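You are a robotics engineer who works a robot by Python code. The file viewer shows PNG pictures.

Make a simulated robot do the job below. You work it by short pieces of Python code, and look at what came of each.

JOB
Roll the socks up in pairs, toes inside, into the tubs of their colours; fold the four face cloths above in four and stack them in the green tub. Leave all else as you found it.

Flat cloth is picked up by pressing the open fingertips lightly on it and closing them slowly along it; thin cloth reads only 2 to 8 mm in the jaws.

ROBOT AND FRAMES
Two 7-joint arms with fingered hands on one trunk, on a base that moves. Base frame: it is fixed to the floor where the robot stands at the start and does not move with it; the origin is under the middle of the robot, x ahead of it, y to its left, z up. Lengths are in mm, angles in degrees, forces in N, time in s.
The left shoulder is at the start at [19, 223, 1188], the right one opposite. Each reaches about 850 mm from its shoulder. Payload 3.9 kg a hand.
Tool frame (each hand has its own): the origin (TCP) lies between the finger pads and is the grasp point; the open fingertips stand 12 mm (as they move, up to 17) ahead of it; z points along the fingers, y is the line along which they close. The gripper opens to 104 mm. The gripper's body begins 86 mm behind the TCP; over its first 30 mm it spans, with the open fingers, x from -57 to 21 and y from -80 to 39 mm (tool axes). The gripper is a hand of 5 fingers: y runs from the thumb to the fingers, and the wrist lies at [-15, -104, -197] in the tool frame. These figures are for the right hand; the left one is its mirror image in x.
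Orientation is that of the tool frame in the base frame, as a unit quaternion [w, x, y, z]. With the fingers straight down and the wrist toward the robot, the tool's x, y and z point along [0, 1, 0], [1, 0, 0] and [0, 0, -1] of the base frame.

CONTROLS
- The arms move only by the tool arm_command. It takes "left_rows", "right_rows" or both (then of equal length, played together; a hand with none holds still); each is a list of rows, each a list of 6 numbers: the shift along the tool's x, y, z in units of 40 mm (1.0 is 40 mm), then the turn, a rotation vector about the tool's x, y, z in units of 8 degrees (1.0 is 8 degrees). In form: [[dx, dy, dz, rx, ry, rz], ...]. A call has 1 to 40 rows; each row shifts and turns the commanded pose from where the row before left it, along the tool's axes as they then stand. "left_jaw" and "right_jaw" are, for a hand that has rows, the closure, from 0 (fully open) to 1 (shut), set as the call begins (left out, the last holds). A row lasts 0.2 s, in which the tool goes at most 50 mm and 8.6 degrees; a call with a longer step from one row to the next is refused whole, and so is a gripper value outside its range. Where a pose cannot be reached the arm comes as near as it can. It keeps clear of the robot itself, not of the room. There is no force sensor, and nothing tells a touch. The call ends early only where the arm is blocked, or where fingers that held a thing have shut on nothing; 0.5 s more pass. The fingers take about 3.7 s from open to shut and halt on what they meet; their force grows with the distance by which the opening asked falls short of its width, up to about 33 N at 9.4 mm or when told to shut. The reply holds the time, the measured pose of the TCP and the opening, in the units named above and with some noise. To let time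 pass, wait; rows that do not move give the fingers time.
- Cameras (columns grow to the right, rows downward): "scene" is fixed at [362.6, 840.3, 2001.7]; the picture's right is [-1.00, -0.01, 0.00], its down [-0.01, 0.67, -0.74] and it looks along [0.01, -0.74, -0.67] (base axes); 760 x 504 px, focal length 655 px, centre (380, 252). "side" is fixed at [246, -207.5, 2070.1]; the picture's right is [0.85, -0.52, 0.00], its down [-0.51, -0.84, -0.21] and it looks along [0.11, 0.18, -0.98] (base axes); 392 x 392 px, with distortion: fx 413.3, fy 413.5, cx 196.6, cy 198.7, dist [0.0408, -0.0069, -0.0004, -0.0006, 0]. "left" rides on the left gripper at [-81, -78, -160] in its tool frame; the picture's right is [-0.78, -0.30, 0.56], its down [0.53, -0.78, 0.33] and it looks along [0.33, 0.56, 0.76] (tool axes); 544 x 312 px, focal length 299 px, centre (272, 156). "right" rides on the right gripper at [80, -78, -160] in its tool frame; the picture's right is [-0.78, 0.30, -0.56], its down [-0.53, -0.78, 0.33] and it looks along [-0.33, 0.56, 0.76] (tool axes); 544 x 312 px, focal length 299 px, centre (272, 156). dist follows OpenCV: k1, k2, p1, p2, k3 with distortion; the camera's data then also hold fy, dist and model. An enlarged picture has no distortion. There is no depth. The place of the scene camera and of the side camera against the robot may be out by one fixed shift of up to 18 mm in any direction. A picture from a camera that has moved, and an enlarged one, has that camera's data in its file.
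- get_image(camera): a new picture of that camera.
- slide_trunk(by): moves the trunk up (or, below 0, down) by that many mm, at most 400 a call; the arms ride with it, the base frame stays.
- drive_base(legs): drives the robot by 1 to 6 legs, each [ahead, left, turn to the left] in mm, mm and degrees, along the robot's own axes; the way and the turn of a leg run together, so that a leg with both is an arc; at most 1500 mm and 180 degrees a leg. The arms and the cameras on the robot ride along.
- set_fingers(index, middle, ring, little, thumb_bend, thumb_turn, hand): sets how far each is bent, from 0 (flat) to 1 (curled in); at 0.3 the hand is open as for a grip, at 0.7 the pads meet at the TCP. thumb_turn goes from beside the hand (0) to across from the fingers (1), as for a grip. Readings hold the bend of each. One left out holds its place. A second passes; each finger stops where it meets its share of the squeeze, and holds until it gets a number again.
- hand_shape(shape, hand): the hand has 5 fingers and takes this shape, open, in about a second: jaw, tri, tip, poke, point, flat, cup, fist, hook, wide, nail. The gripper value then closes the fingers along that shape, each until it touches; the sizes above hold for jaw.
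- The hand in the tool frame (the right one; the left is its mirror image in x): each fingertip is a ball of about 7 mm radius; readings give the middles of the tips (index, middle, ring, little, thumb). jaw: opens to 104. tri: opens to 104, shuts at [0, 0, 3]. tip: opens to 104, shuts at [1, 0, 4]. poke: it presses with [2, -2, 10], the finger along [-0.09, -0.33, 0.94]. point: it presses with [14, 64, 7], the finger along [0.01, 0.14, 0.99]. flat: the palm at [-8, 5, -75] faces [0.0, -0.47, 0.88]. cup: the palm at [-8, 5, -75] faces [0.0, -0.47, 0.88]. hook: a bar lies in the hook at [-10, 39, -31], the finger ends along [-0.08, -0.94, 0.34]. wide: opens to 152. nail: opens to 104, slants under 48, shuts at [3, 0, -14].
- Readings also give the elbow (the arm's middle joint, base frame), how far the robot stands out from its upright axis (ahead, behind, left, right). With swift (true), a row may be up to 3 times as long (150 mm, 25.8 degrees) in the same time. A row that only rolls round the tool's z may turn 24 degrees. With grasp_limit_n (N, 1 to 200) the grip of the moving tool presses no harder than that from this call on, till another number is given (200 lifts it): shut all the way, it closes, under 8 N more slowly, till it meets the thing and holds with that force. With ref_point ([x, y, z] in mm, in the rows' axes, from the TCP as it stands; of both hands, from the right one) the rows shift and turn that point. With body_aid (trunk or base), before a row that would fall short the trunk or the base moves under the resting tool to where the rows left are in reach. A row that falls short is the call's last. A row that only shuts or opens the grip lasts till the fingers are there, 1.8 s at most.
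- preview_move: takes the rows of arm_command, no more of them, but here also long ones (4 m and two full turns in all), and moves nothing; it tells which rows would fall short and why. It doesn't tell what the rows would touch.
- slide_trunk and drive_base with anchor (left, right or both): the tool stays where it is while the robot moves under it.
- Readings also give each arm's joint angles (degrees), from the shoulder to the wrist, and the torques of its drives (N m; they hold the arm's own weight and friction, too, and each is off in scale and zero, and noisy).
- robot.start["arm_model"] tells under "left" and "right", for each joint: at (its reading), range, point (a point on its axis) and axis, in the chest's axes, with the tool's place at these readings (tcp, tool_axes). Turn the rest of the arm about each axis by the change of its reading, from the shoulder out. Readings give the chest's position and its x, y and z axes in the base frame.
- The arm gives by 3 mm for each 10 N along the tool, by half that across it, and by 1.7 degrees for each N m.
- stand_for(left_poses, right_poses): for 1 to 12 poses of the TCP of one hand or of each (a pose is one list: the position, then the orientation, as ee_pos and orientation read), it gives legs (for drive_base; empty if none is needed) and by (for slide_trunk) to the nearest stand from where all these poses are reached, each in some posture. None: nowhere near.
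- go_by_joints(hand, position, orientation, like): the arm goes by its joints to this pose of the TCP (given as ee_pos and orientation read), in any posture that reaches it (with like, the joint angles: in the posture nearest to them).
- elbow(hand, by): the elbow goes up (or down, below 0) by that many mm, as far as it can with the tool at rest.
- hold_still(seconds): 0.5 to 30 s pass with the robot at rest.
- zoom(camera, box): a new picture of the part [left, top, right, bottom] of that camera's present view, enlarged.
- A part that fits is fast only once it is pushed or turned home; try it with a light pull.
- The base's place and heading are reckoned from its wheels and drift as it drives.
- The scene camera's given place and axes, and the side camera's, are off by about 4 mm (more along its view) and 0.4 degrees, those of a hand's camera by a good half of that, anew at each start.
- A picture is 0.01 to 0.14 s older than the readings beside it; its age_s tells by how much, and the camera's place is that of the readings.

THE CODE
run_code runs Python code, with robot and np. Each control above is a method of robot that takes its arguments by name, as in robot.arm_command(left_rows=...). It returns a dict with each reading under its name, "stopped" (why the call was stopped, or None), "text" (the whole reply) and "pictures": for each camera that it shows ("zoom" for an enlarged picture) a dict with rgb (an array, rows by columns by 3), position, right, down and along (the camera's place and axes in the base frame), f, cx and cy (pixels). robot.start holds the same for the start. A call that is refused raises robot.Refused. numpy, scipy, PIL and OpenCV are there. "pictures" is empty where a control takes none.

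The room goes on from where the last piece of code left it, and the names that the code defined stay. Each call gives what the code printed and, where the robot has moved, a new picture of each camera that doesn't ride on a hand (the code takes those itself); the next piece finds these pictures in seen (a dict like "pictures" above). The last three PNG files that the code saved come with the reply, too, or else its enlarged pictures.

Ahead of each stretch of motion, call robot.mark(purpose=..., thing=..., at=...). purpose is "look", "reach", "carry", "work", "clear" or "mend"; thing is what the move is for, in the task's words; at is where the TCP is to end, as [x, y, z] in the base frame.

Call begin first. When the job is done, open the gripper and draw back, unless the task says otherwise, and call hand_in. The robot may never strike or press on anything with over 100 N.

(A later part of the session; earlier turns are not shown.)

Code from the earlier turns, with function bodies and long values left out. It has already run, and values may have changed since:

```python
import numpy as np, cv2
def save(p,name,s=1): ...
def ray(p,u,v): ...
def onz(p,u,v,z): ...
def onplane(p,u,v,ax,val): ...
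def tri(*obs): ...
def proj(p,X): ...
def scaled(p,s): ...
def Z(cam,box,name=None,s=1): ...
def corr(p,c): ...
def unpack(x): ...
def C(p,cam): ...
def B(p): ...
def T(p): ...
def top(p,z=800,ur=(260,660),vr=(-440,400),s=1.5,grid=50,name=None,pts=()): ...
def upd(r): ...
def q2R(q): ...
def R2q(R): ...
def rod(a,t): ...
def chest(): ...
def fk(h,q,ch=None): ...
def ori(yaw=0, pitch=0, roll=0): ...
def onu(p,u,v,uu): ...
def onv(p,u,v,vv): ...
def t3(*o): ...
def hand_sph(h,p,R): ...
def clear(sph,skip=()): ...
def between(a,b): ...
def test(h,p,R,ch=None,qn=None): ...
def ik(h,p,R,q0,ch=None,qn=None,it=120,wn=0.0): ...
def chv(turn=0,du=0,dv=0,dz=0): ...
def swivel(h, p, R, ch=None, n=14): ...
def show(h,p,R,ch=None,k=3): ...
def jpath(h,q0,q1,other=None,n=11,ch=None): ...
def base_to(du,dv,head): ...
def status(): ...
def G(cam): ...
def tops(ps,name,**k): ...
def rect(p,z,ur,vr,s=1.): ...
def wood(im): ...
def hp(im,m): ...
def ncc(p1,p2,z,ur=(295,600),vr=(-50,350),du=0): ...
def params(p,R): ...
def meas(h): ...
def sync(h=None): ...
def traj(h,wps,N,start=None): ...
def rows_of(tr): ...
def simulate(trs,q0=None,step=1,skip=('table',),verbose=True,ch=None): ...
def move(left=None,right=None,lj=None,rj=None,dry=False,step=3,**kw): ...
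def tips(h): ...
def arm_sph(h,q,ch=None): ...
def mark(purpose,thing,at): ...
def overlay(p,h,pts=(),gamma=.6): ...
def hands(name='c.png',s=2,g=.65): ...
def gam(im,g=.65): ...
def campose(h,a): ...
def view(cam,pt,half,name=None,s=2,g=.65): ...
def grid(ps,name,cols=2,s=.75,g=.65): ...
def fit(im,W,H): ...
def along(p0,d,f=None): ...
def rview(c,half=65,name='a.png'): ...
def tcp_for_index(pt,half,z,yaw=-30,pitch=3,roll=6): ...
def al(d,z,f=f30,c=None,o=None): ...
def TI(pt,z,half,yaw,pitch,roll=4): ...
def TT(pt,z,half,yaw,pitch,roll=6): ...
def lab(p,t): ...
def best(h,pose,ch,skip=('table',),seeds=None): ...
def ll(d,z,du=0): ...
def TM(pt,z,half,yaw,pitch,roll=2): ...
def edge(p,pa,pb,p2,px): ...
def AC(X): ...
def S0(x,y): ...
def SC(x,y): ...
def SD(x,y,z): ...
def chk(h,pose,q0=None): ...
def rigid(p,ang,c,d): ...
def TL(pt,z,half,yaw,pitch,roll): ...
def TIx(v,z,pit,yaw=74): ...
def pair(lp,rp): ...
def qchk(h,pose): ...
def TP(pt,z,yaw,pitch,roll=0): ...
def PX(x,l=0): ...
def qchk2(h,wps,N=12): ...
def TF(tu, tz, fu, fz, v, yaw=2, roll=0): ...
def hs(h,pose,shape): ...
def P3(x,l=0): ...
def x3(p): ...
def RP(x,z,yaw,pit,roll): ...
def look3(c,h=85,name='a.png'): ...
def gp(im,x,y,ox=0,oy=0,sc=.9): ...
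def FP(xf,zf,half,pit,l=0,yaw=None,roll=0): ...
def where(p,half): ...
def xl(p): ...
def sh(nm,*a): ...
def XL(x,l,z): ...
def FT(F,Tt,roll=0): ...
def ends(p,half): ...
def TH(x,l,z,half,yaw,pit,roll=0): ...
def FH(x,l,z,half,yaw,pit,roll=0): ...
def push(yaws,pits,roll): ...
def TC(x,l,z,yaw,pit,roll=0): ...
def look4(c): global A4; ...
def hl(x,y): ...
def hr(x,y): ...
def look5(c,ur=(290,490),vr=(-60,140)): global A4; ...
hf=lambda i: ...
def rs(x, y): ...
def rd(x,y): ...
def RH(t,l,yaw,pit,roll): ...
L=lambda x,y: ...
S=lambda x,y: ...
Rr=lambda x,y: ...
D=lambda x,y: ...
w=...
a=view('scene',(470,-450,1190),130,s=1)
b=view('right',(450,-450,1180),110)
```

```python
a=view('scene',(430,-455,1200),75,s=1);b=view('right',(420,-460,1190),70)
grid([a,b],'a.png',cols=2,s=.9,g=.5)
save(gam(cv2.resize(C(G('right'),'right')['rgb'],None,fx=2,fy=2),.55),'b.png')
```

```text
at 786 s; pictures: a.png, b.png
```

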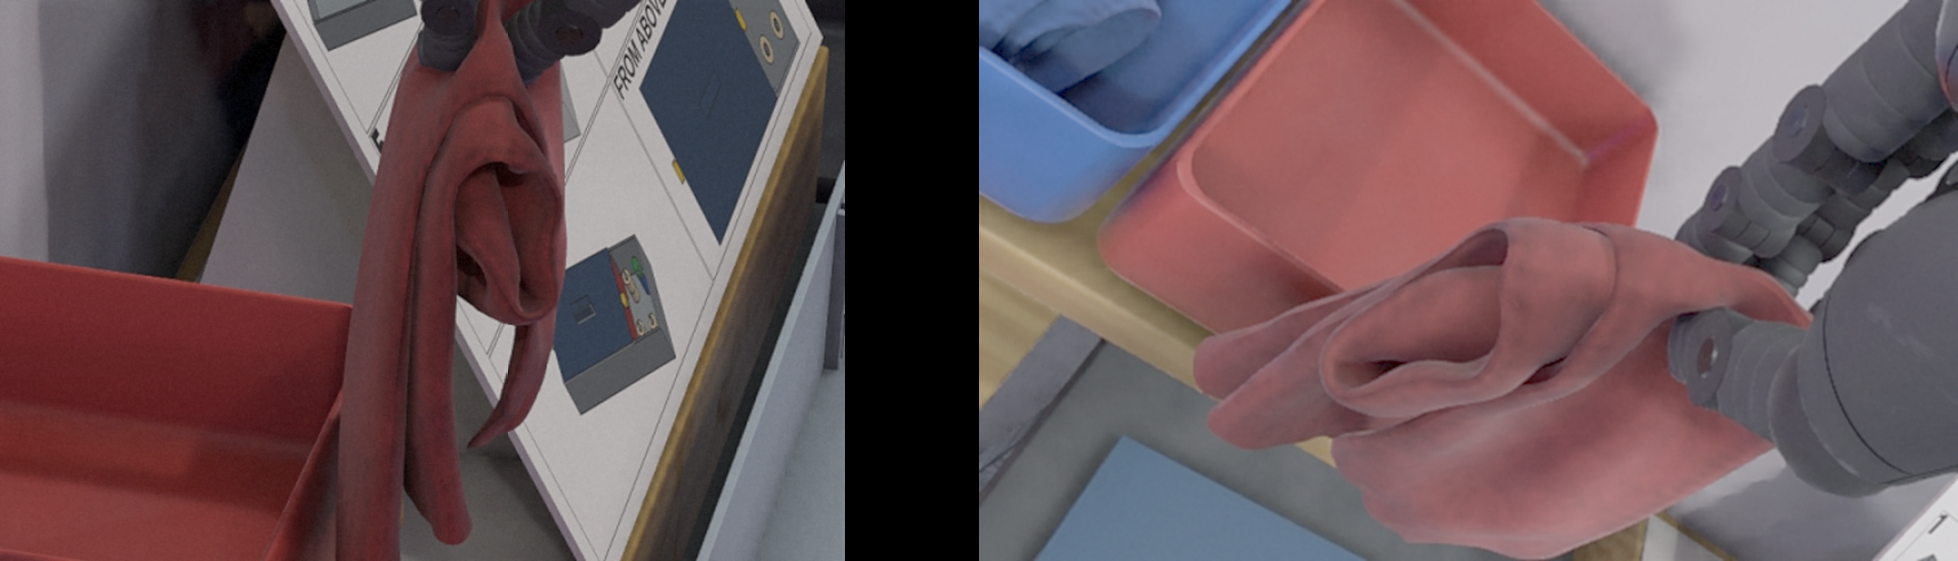

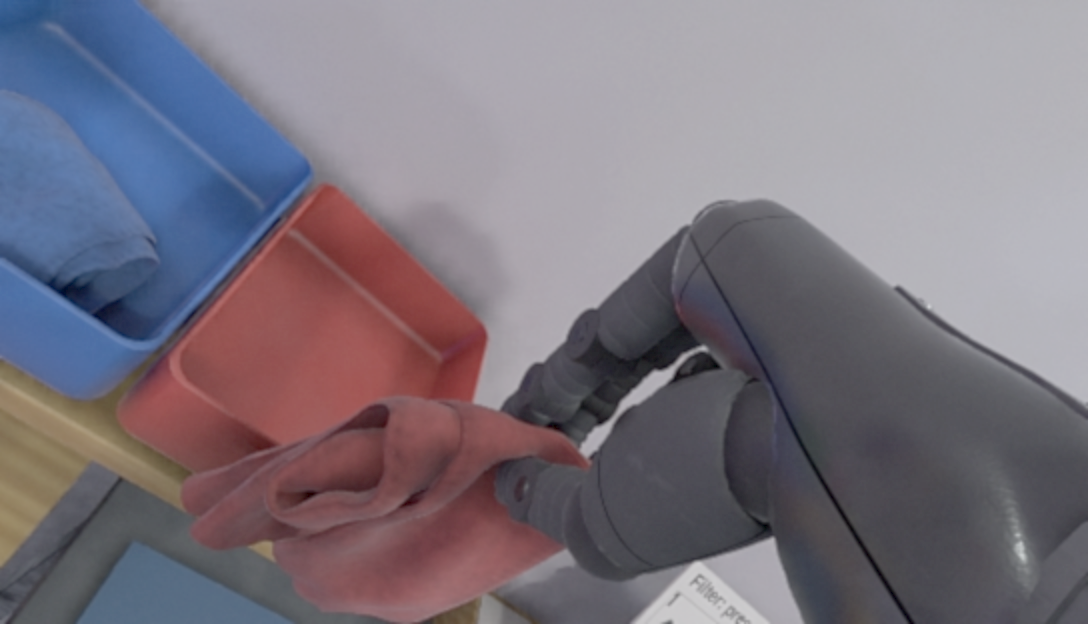

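```python
c0=np.array([428.,55.]);a_=np.radians(47);d=np.array([np.cos(a_),np.sin(a_)]);n=np.array([-np.sin(a_),np.cos(a_)])
w=[(3,[372,-442,1255,3,17,-10]),(8,[345,-392,1140,2,12,-8]),(13,[352,-285,1030,10,12,-8]),(18,[368,-130,978,28,14,-9]),(23,TC(-85,0,955,48,16,-9)),(26,TC(-55,0,938,52,15,-8)),(29,TC(-32,0,910,54,14,-7))]
tr=move(right=w,dry=True,step=3)
```

```text
max step 35.1 4.7
 0 r [ 11 116   3  80 116 -48 -16] e0 [(148, 'tubs', 'thm'), (157, 'wall', 'fm')] | (467, 'cam', 'up')
 3 r [ 33 115 -14  91 111 -53 -10] e0 [(140, 'tubs', 'fm'), (198, 'shelf', 'fm')] | (472, 'cam', 'up')
 6 r [ 43 117 -30 103 108 -48  -4] e0 [(90, 'tubs', 'fm'), (140, 'shelf', 'fm')] | (474, 'cam', 'up')
 9 r [ 41 120 -40 116  97 -35   9] e0 [(56, 'tubs', 'fm'), (78, 'shelf', 'fm')] | (475, 'cam', 'up')
12 r [ 36 115 -43 127  72 -28  30] e0 [(45, 'shelf', 'fm'), (50, 'tubs', 'fm')] | (439, 'cam', 'cam')
15 r [ 35 102 -43 134  53 -37  41] e0 [(35, 'shelf', 'lit'), (47, 'tubs', 'lit')] | (360, 'cam', 'cam')
18 r [ 34  83 -41 138  45 -48  36] e0 [(37, 'shelf', 'lit'), (56, 'tubs', 'lit')] | (259, 'fm', 'fm')
21 r [ 38  67 -45 137  45 -53  25] e0 [(47, 'shelf', 'lit'), (62, 'bracket', 'lit')] | (171, 'fm', 'fm')
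24 r [ 41  59 -49 133  47 -53  17] e0 [(54, 'shelf', 'kn'), (60, 'lowcloth', 'lit')] | (121, 'fm', 'fm')
27 r [ 43  53 -53 125  50 -51   9] e0 [(44, 'lowcloth', 'lit'), (54, 'shelf', 'palm')] | (95, 'fm', 'fm')
29 r [ 43  50 -54 121  51 -50   7] e0 [(49, 'lowcloth', 'kn'), (60, 'shelf', 'palm')] | (83, 'fm', 'fm')
every row is in reach
right fingertips at the last pose, as now bent (base frame): [[398.0, -70.0, 906.0], [409.0, -83.0, 907.0], [416.0, -99.0, 913.0], [422.0, -109.0, 927.0], [389.0, -86.0, 903.0]]
at 786 s; pictures: scene, side
```

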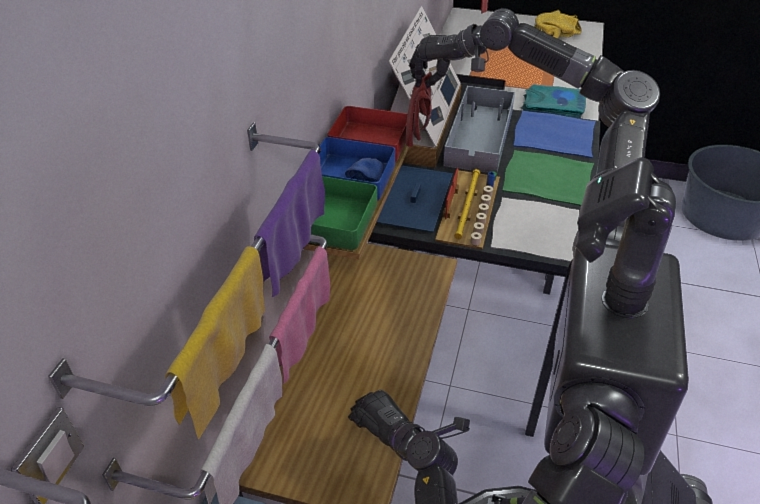

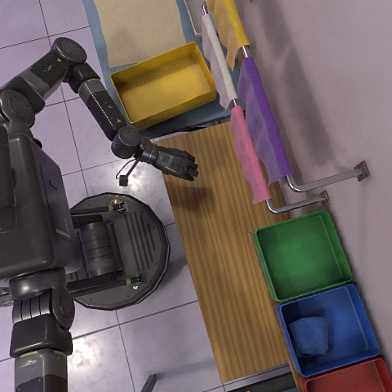

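```python
mark('mend','red socks',w[-1][1])
r=move(right=w)
a,s,l,b=look3((385,10,850),85)
```

```text
right at [404.9  31.8 910.   53.9  14.3  -7.1] off [-1.3  0.2  0.  -0.1  0.3 -0.1] gap 0.0 elb [ 139. -331. 1030.]
at 792 s; pictures: scene, side, a.png
```

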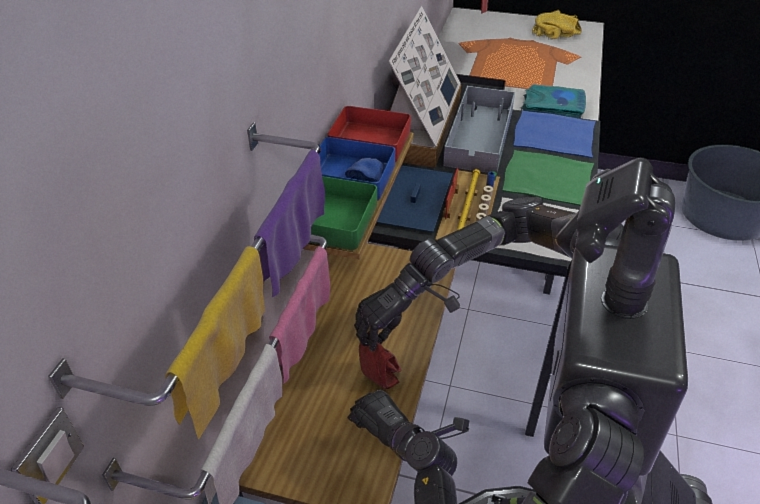

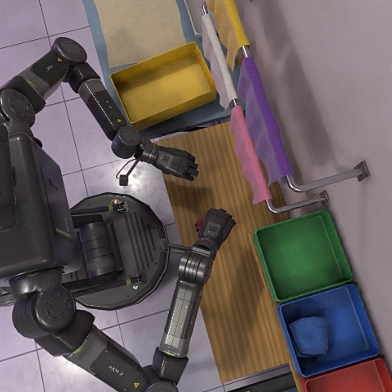

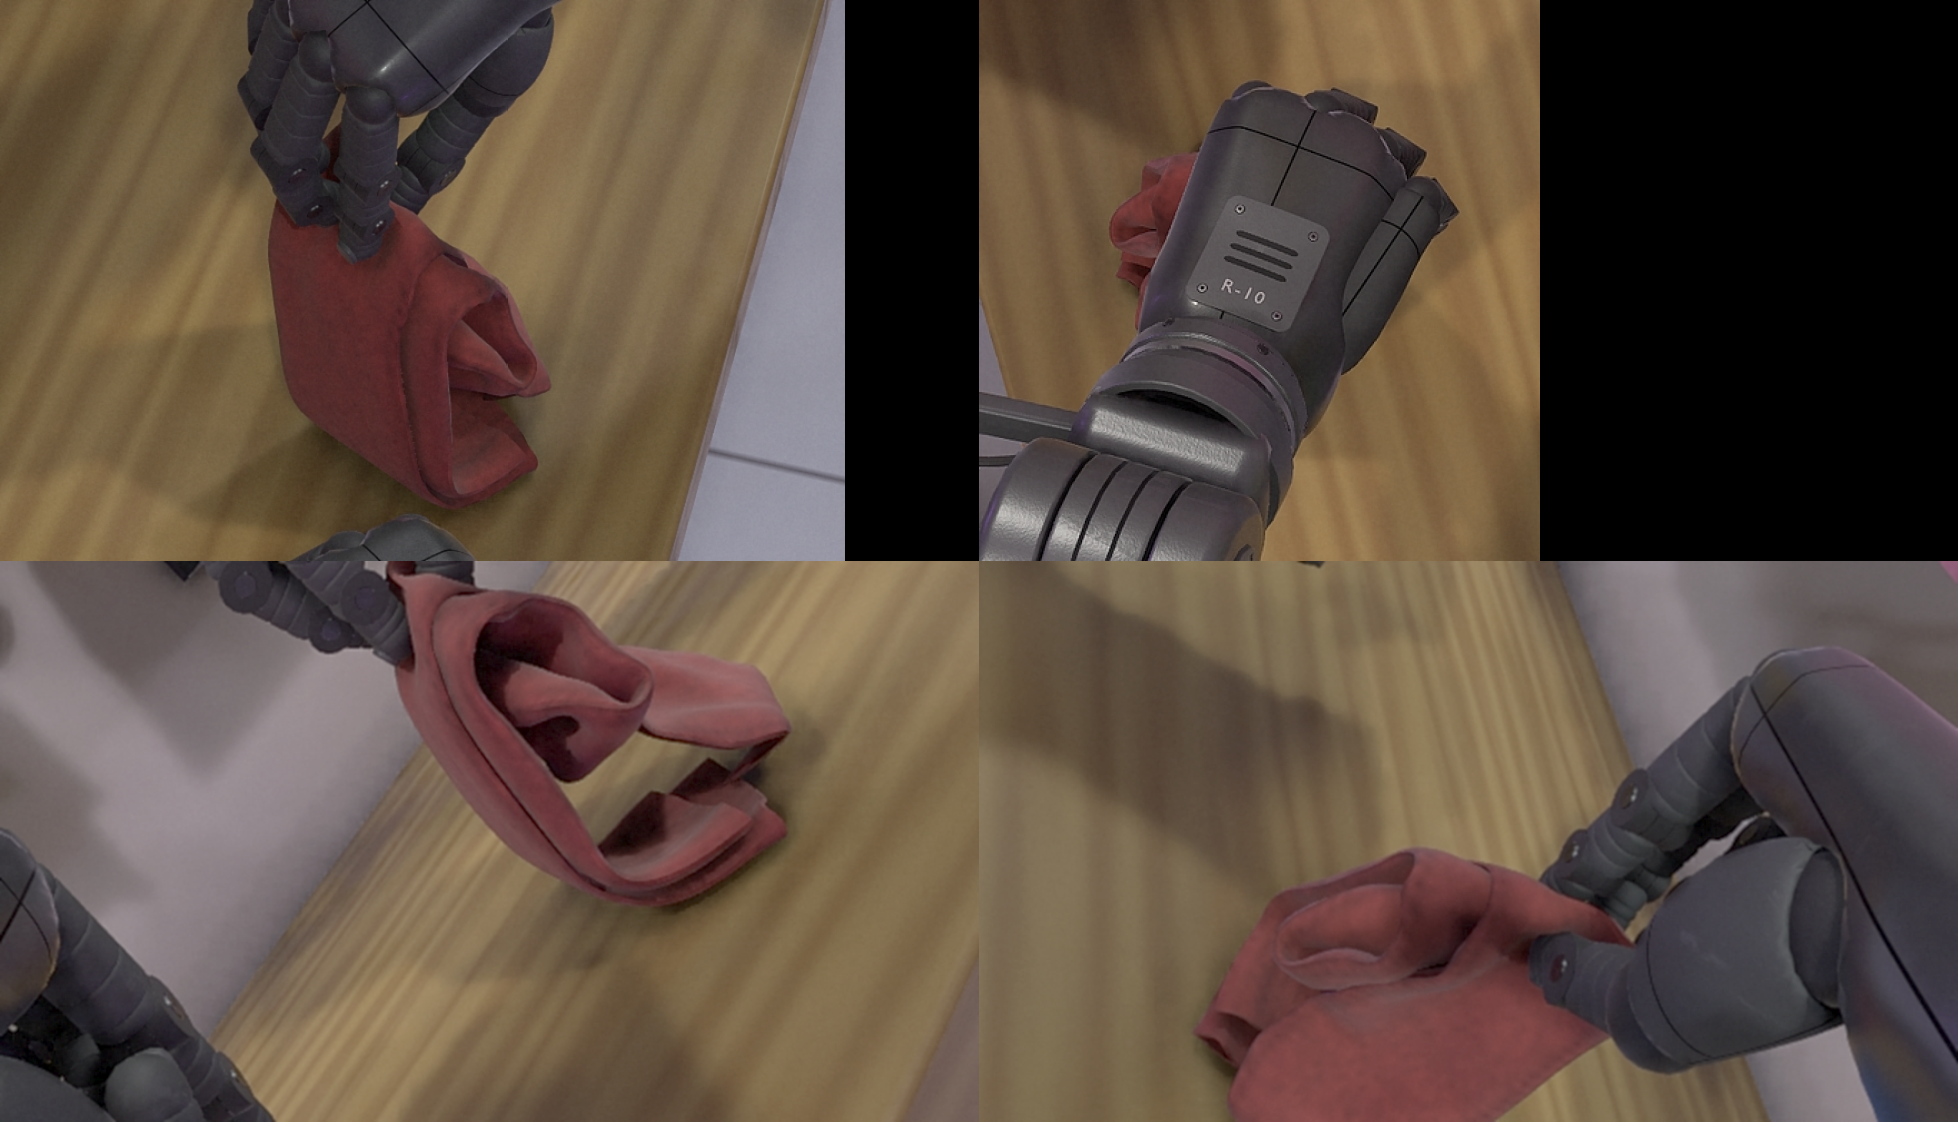

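```python
w=[(3,TC(-8,0,880,54,10,-6)),(6,TC(8,0,850,54,5,-5)),(9,TC(14,0,826,54,0,-4))]
tr=move(right=w,dry=True,step=3)
```

```text
max step 15.9 2.1
 0 r [ 43  51 -54 121  51 -50   6] e0 [(49, 'lowcloth', 'kn'), (60, 'shelf', 'palm')] | (83, 'fm', 'fm')
 3 r [ 45  44 -57 114  50 -53   5] e0 [(54, 'lowcloth', 'kn'), (61, 'shelf', 'flange')] | (71, 'fm', 'fm')
 6 r [ 47  39 -60 107  50 -56   3] e0 [(50, 'shelf', 'wrist'), (59, 'lowcloth', 'palm')] | (64, 'fm', 'kn')
 9 r [ 48  35 -62 102  51 -59   2] e0 [(45, 'shelf', 'wrist'), (62, 'lowcloth', 'flange')] | (67, 'fm', 'kn')
every row is in reach
right fingertips at the last pose, as now bent (base frame): [[436.0, -47.0, 821.0], [447.0, -60.0, 823.0], [455.0, -74.0, 828.0], [465.0, -83.0, 841.0], [426.0, -62.0, 823.0]]
at 792 s; pictures: scene, side
```

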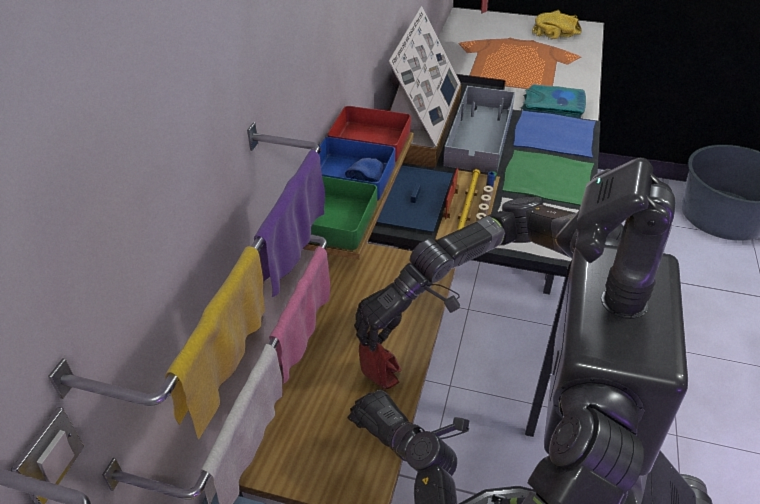

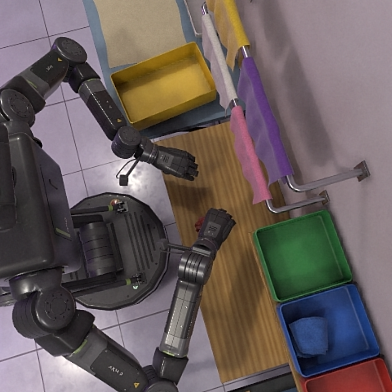

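```python
L=lambda x,y:gp(l,x,y,0,562);S=lambda x,y:gp(a,x,y,0,0);Rr=lambda x,y:gp(b,x,y,979,562);D=lambda x,y:gp(s,x,y,979,0)
sh('B near cuff',L(751,820),S(537,460))
print('A near cuff',xl(T(onz(*L(786,832),804))),'A far cuff',xl(T(onz(*L(710,760),804))))
sh('A kink',L(789,730),S(550,387))
sh('B nose',L(652,680),S(530,380),Rr(1280,950))
sh('leg bend',L(620,885),S(450,495))
l2=view('left',(375,5,825),40);a2=view('scene',(380,20,835),55,s=1)
grid([l2,a2],'a.png',cols=2,s=.9,g=.5)
```

```text
B near cuff [336.  48. 822.] [-68.  63. 822.] [1.4, 1.4]
A near cuff [-75.  47. 804.] A far cuff [-77. -11. 804.]
A kink [338.  19. 824.] [-88.  41. 824.] [2.0, 2.0]
B nose [341.  42. 862.] [-69.  55. 862.] [3.8, 5.1, 2.4]
leg bend [359.  71. 827.] [-35.  61. 827.] [2.6, 2.6]
at 792 s; pictures: a.png
```

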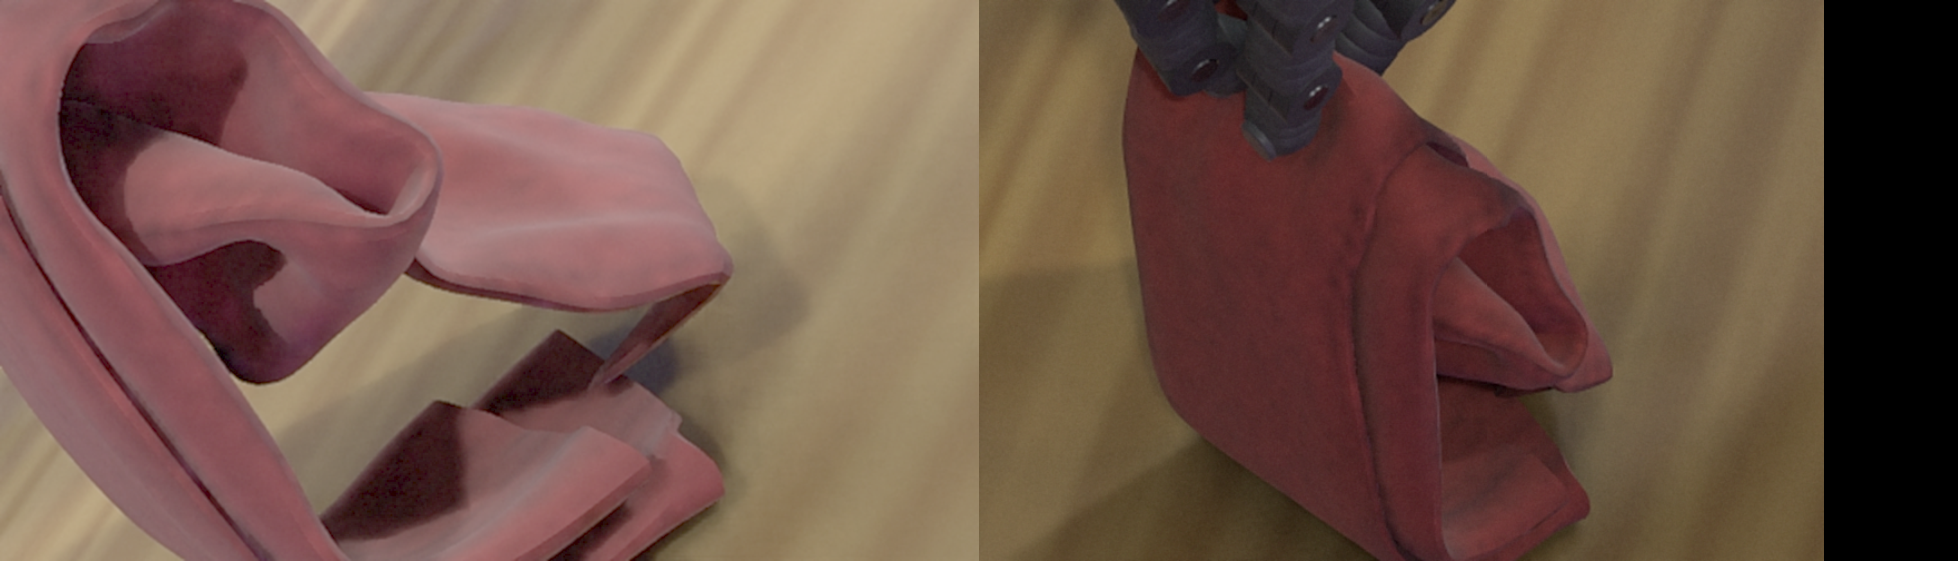

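```python
w=[(3,TC(-4,7,882,54,11,-6)),(6,TC(22,14,852,54,6,-5)),(9,TC(38,18,825,54,0,-4))]
tr=move(right=w,dry=True,step=3)
```

```text
max step 16.4 2.5
 0 r [ 43  51 -54 121  51 -50   6] e0 [(49, 'lowcloth', 'kn'), (60, 'shelf', 'palm')] | (83, 'fm', 'fm')
 3 r [ 44  44 -57 115  49 -53   6] e0 [(54, 'lowcloth', 'kn'), (65, 'shelf', 'flange')] | (64, 'fm', 'fm')
 6 r [ 47  36 -60 107  48 -56   5] e0 [(55, 'shelf', 'wrist'), (59, 'lowcloth', 'palm')] | (48, 'fm', 'kn')
 9 r [ 49  30 -63  99  48 -60   4] e0 [(55, 'shelf', 'wrist'), (59, 'lowcloth', 'flange')] | (50, 'fm', 'kn')
every row is in reach
right fingertips at the last pose, as now bent (base frame): [[447.0, -18.0, 820.0], [458.0, -32.0, 822.0], [466.0, -46.0, 827.0], [476.0, -55.0, 840.0], [437.0, -34.0, 822.0]]
at 792 s; pictures: scene, side
```

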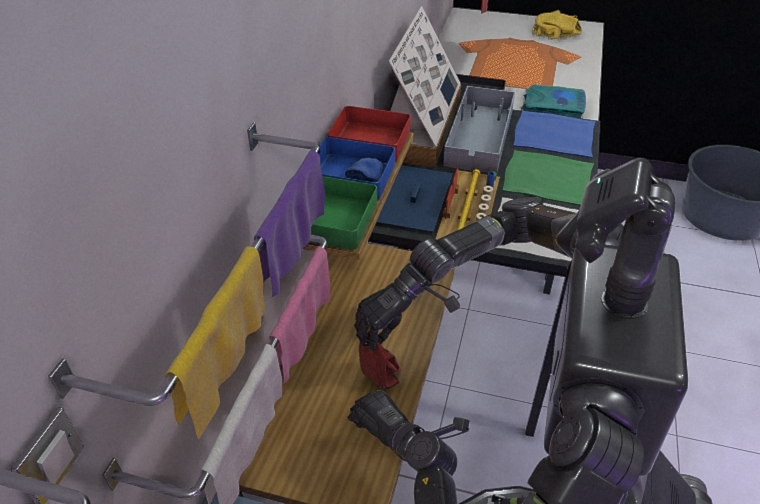

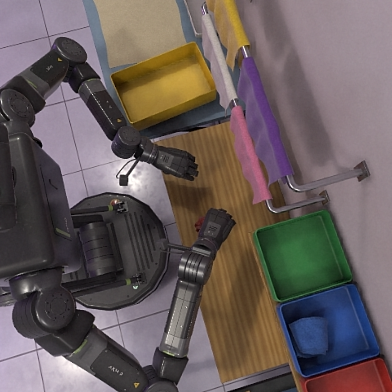

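```python
mark('mend','red socks',w[-1][1])
r=move(right=w)
RV=((300,500),(-60,140))
look5((400,55,820),ur=RV[0],vr=RV[1])
```

```text
right at [439.8  95.6 825.4  54.    0.   -3.8] off [-1.   0.6  0.4 -0.   0.   0.2] gap 0.0 elb [ 206. -237.  997.]
at 795 s; pictures: scene, side, a.png
```

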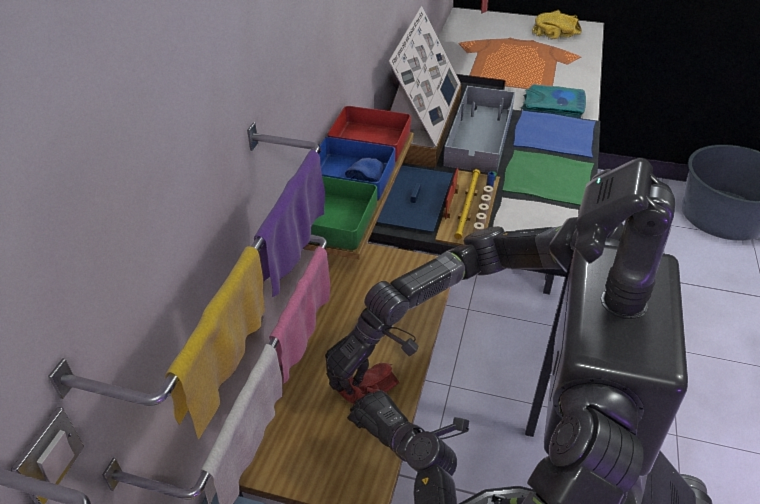

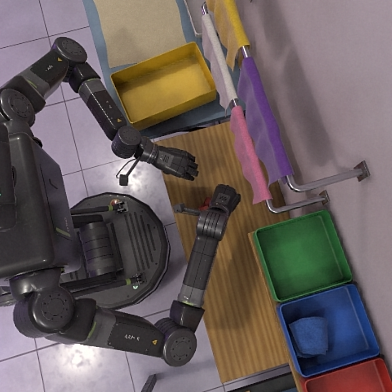

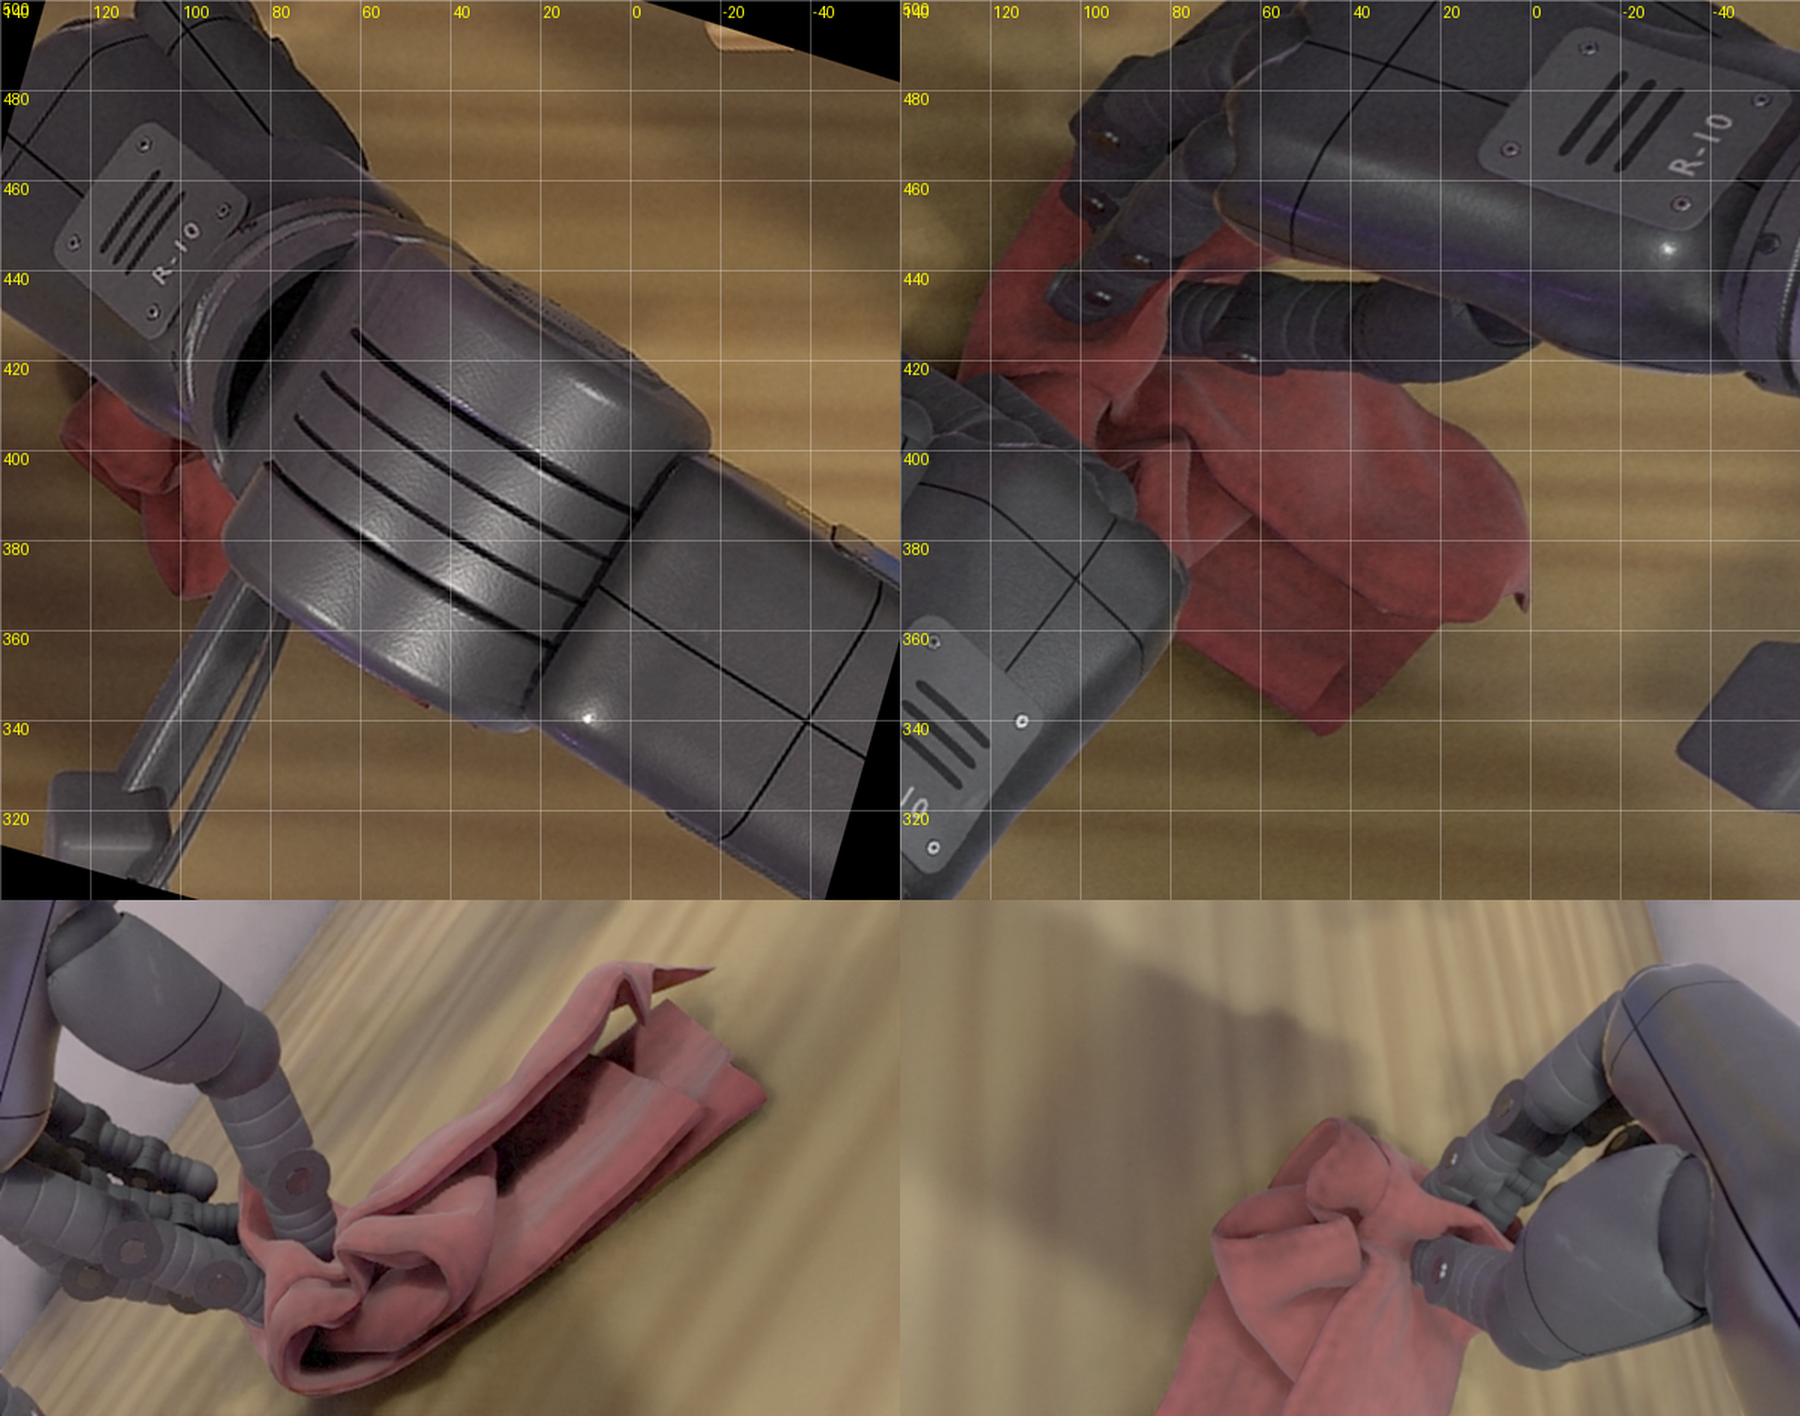

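```python
sh('B nose end',hl(470,1300),hr(1215,1240))
sh('B nose at A edge',hl(495,1165),hr(1295,1380),rs(1255,515))
sh('A tip',hl(712,970),rs(1525,610))
sh('A near cuff',hl(766,1098),rs(1325,735))
print('A far cuff',xl(T(onz(*hl(668,1000),804))))
sh('fold near',hl(290,1385),hr(1335,1120))
print(xl(tips('right')[4]),xl(tips('right')[0]))
a,s,l,b=look3((400,55,820),65)
```

```text
B nose end [371.  96. 817.] [ -9.  70. 817.] [0.4, 0.4]
B nose at A edge [385.  61. 818.] [-25.  36. 818.] [2.9, 1.3, 3.7]
A tip [364.   0. 813.] [-84.   9. 813.] [1.5, 1.5]
A near cuff [337.  42. 809.] [-72.  58. 809.] [1.5, 1.5]
A far cuff [-77. -10. 804.]
fold near [406. 123. 821.] [ 35.  62. 821.] [0.5, 0.5]
[ 22.  17. 822.] [ 39.  25. 821.]
at 795 s; pictures: a.png
```

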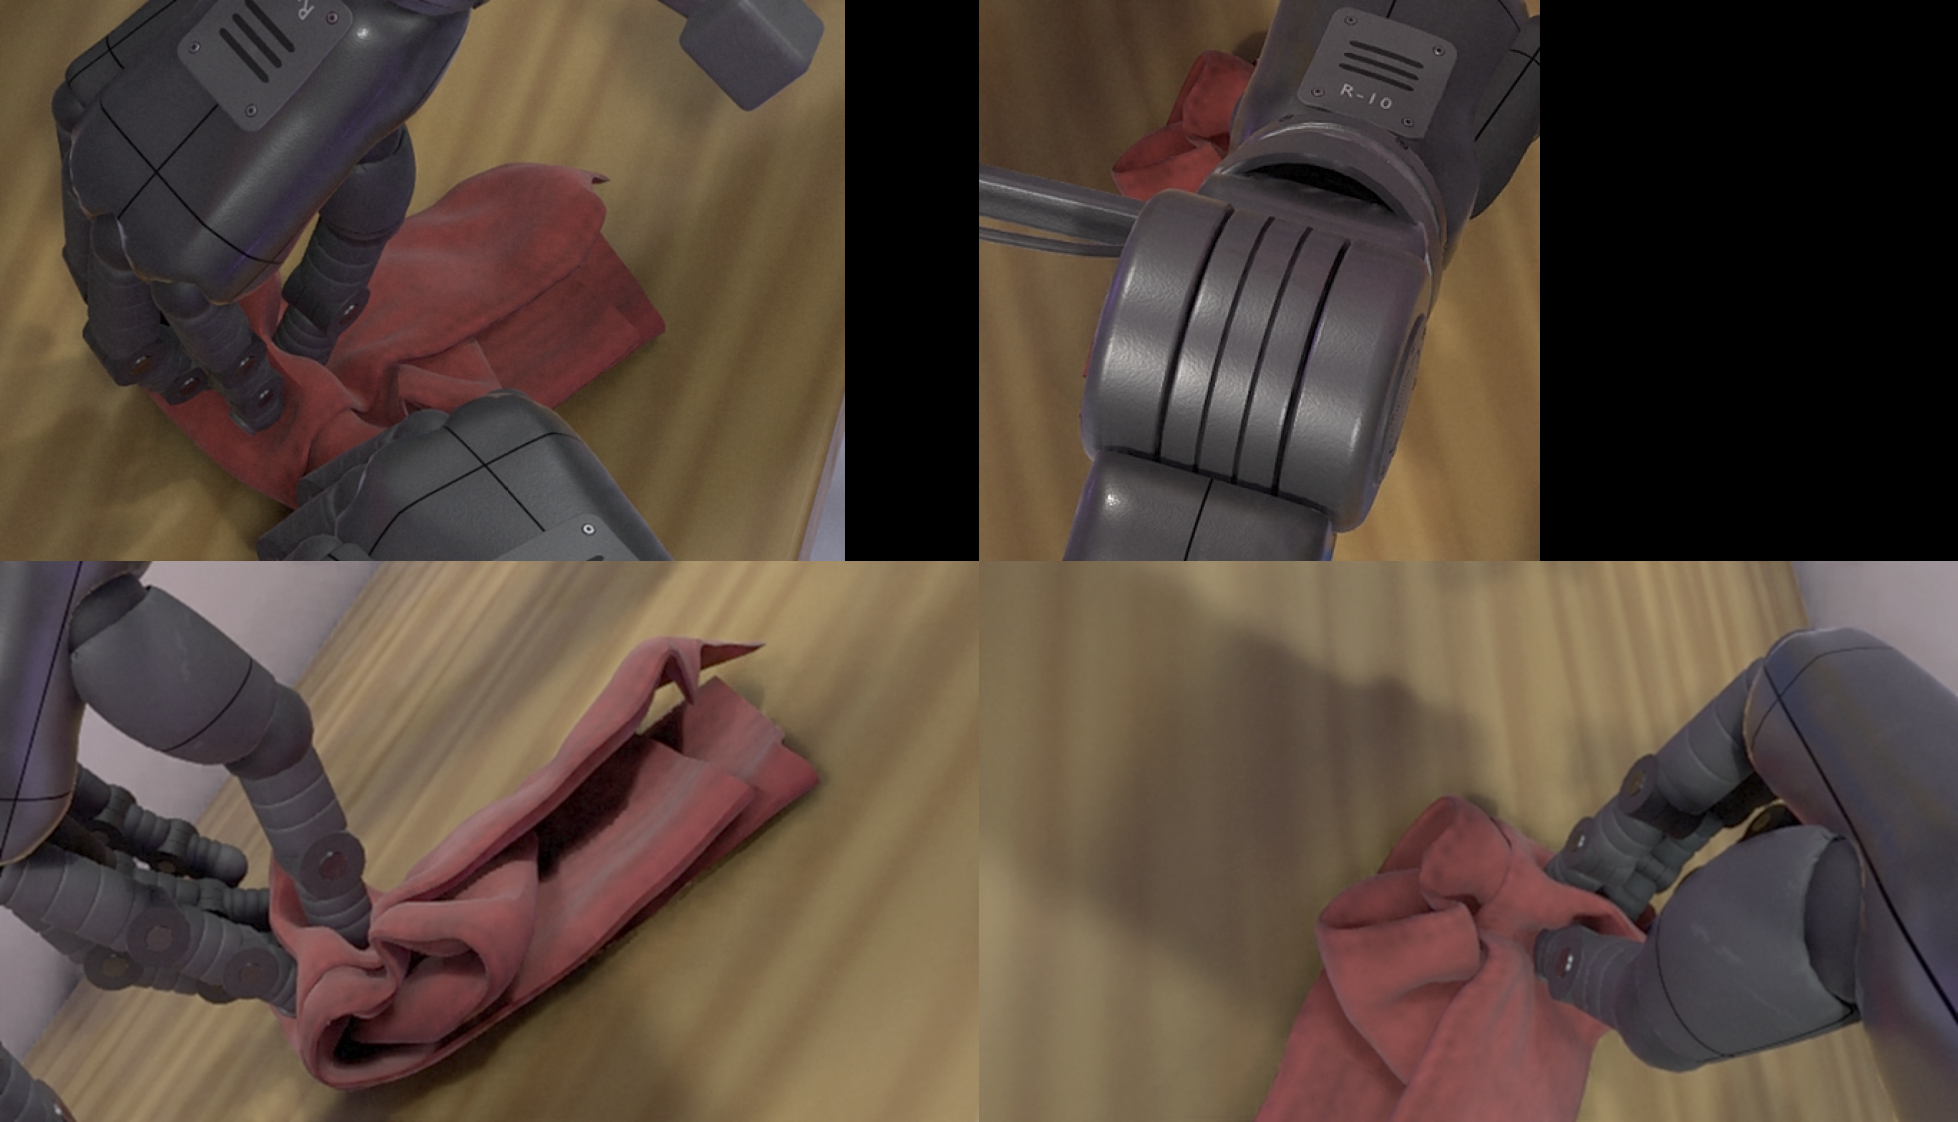

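```python
w=[(1,TH(22,17,823,13,54,1,-4)),(6,TH(23,17,826,26,52,8,-3)),(9,TH(22,17,855,30,48,10,-1)),(15,TH(-50,18,852,30,36,8,2))]
for (k,p),h in zip(w,(13,26,30,30)):print(np.round(p,1),ends(p,h))
tr=move(right=w,dry=True,step=3)
```

```text
[438.   93.3 826.4  54.    1.   -4. ] [array([ 48.,  20., 823.]), array([ 22.,  17., 823.])]
[446.7 103.5 832.8  52.    8.   -3. ] [array([ 74.,  21., 833.]), array([ 23.,  17., 826.])]
[449.9 104.3 863.4  48.   10.   -1. ] [array([ 81.,  18., 865.]), array([ 22.,  17., 855.])]
[404.5  47.8 859.3  36.    8.    2. ] [array([  8.,   7., 860.]), array([-50.,  18., 852.])]
max step 17.5 2.7
 0 r [ 49  30 -63  99  48 -60   4] e0 [(55, 'shelf', 'wrist'), (59, 'lowcloth', 'flange')] | (50, 'fm', 'kn')
 3 r [ 47  32 -62 101  47 -57   4] e0 [(59, 'shelf', 'wrist'), (64, 'lowcloth', 'heel')] | (47, 'fm', 'kn')
 6 r [ 45  32 -60 102  46 -53   6] e0 [(62, 'shelf', 'wrist'), (63, 'lowcloth', 'heel')] | (48, 'fm', 'kn')
 9 r [ 46  32 -58 105  45 -55  11] e0 [(45, 'lowcloth', 'palm'), (51, 'shelf', 'wrist')] | (51, 'fm', 'kn')
12 r [ 41  37 -55 112  40 -58  20] e0 [(64, 'lowcloth', 'palm'), (72, 'shelf', 'wrist')] | (59, 'fm', 'kn')
15 r [ 37  42 -53 118  37 -60  26] e0 [(84, 'lowcloth', 'kn'), (90, 'shelf', 'flange')] | (77, 'fm', 'kn')
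every row is in reach
right fingertips at the last pose, as now bent (base frame): [[401.0, -54.0, 856.0], [408.0, -69.0, 855.0], [411.0, -86.0, 858.0], [417.0, -100.0, 870.0], [387.0, -66.0, 854.0]]
at 795 s; pictures: scene, side
```

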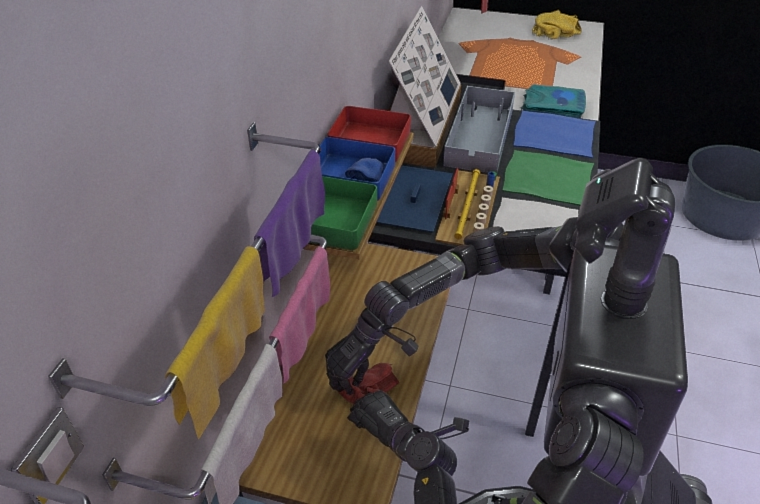

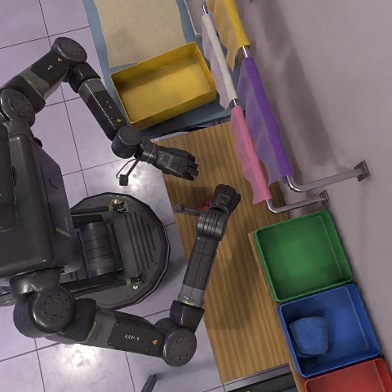

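```python
w[-1]=(15,TH(-48,26,854,30,38,8,2))
mark('mend','red socks',w[-1][1])
r=move(right=w,rj=0.56)
look5((400,58,820),ur=RV[0],vr=RV[1])
```

```text
right at [398.4  55.  861.   37.8   8.    1.9] off [-1.  -0.6 -0.3 -0.2 -0.  -0.1] gap 46.6 elb [ 147. -294.  989.]
at 799 s; pictures: scene, side, a.png
```

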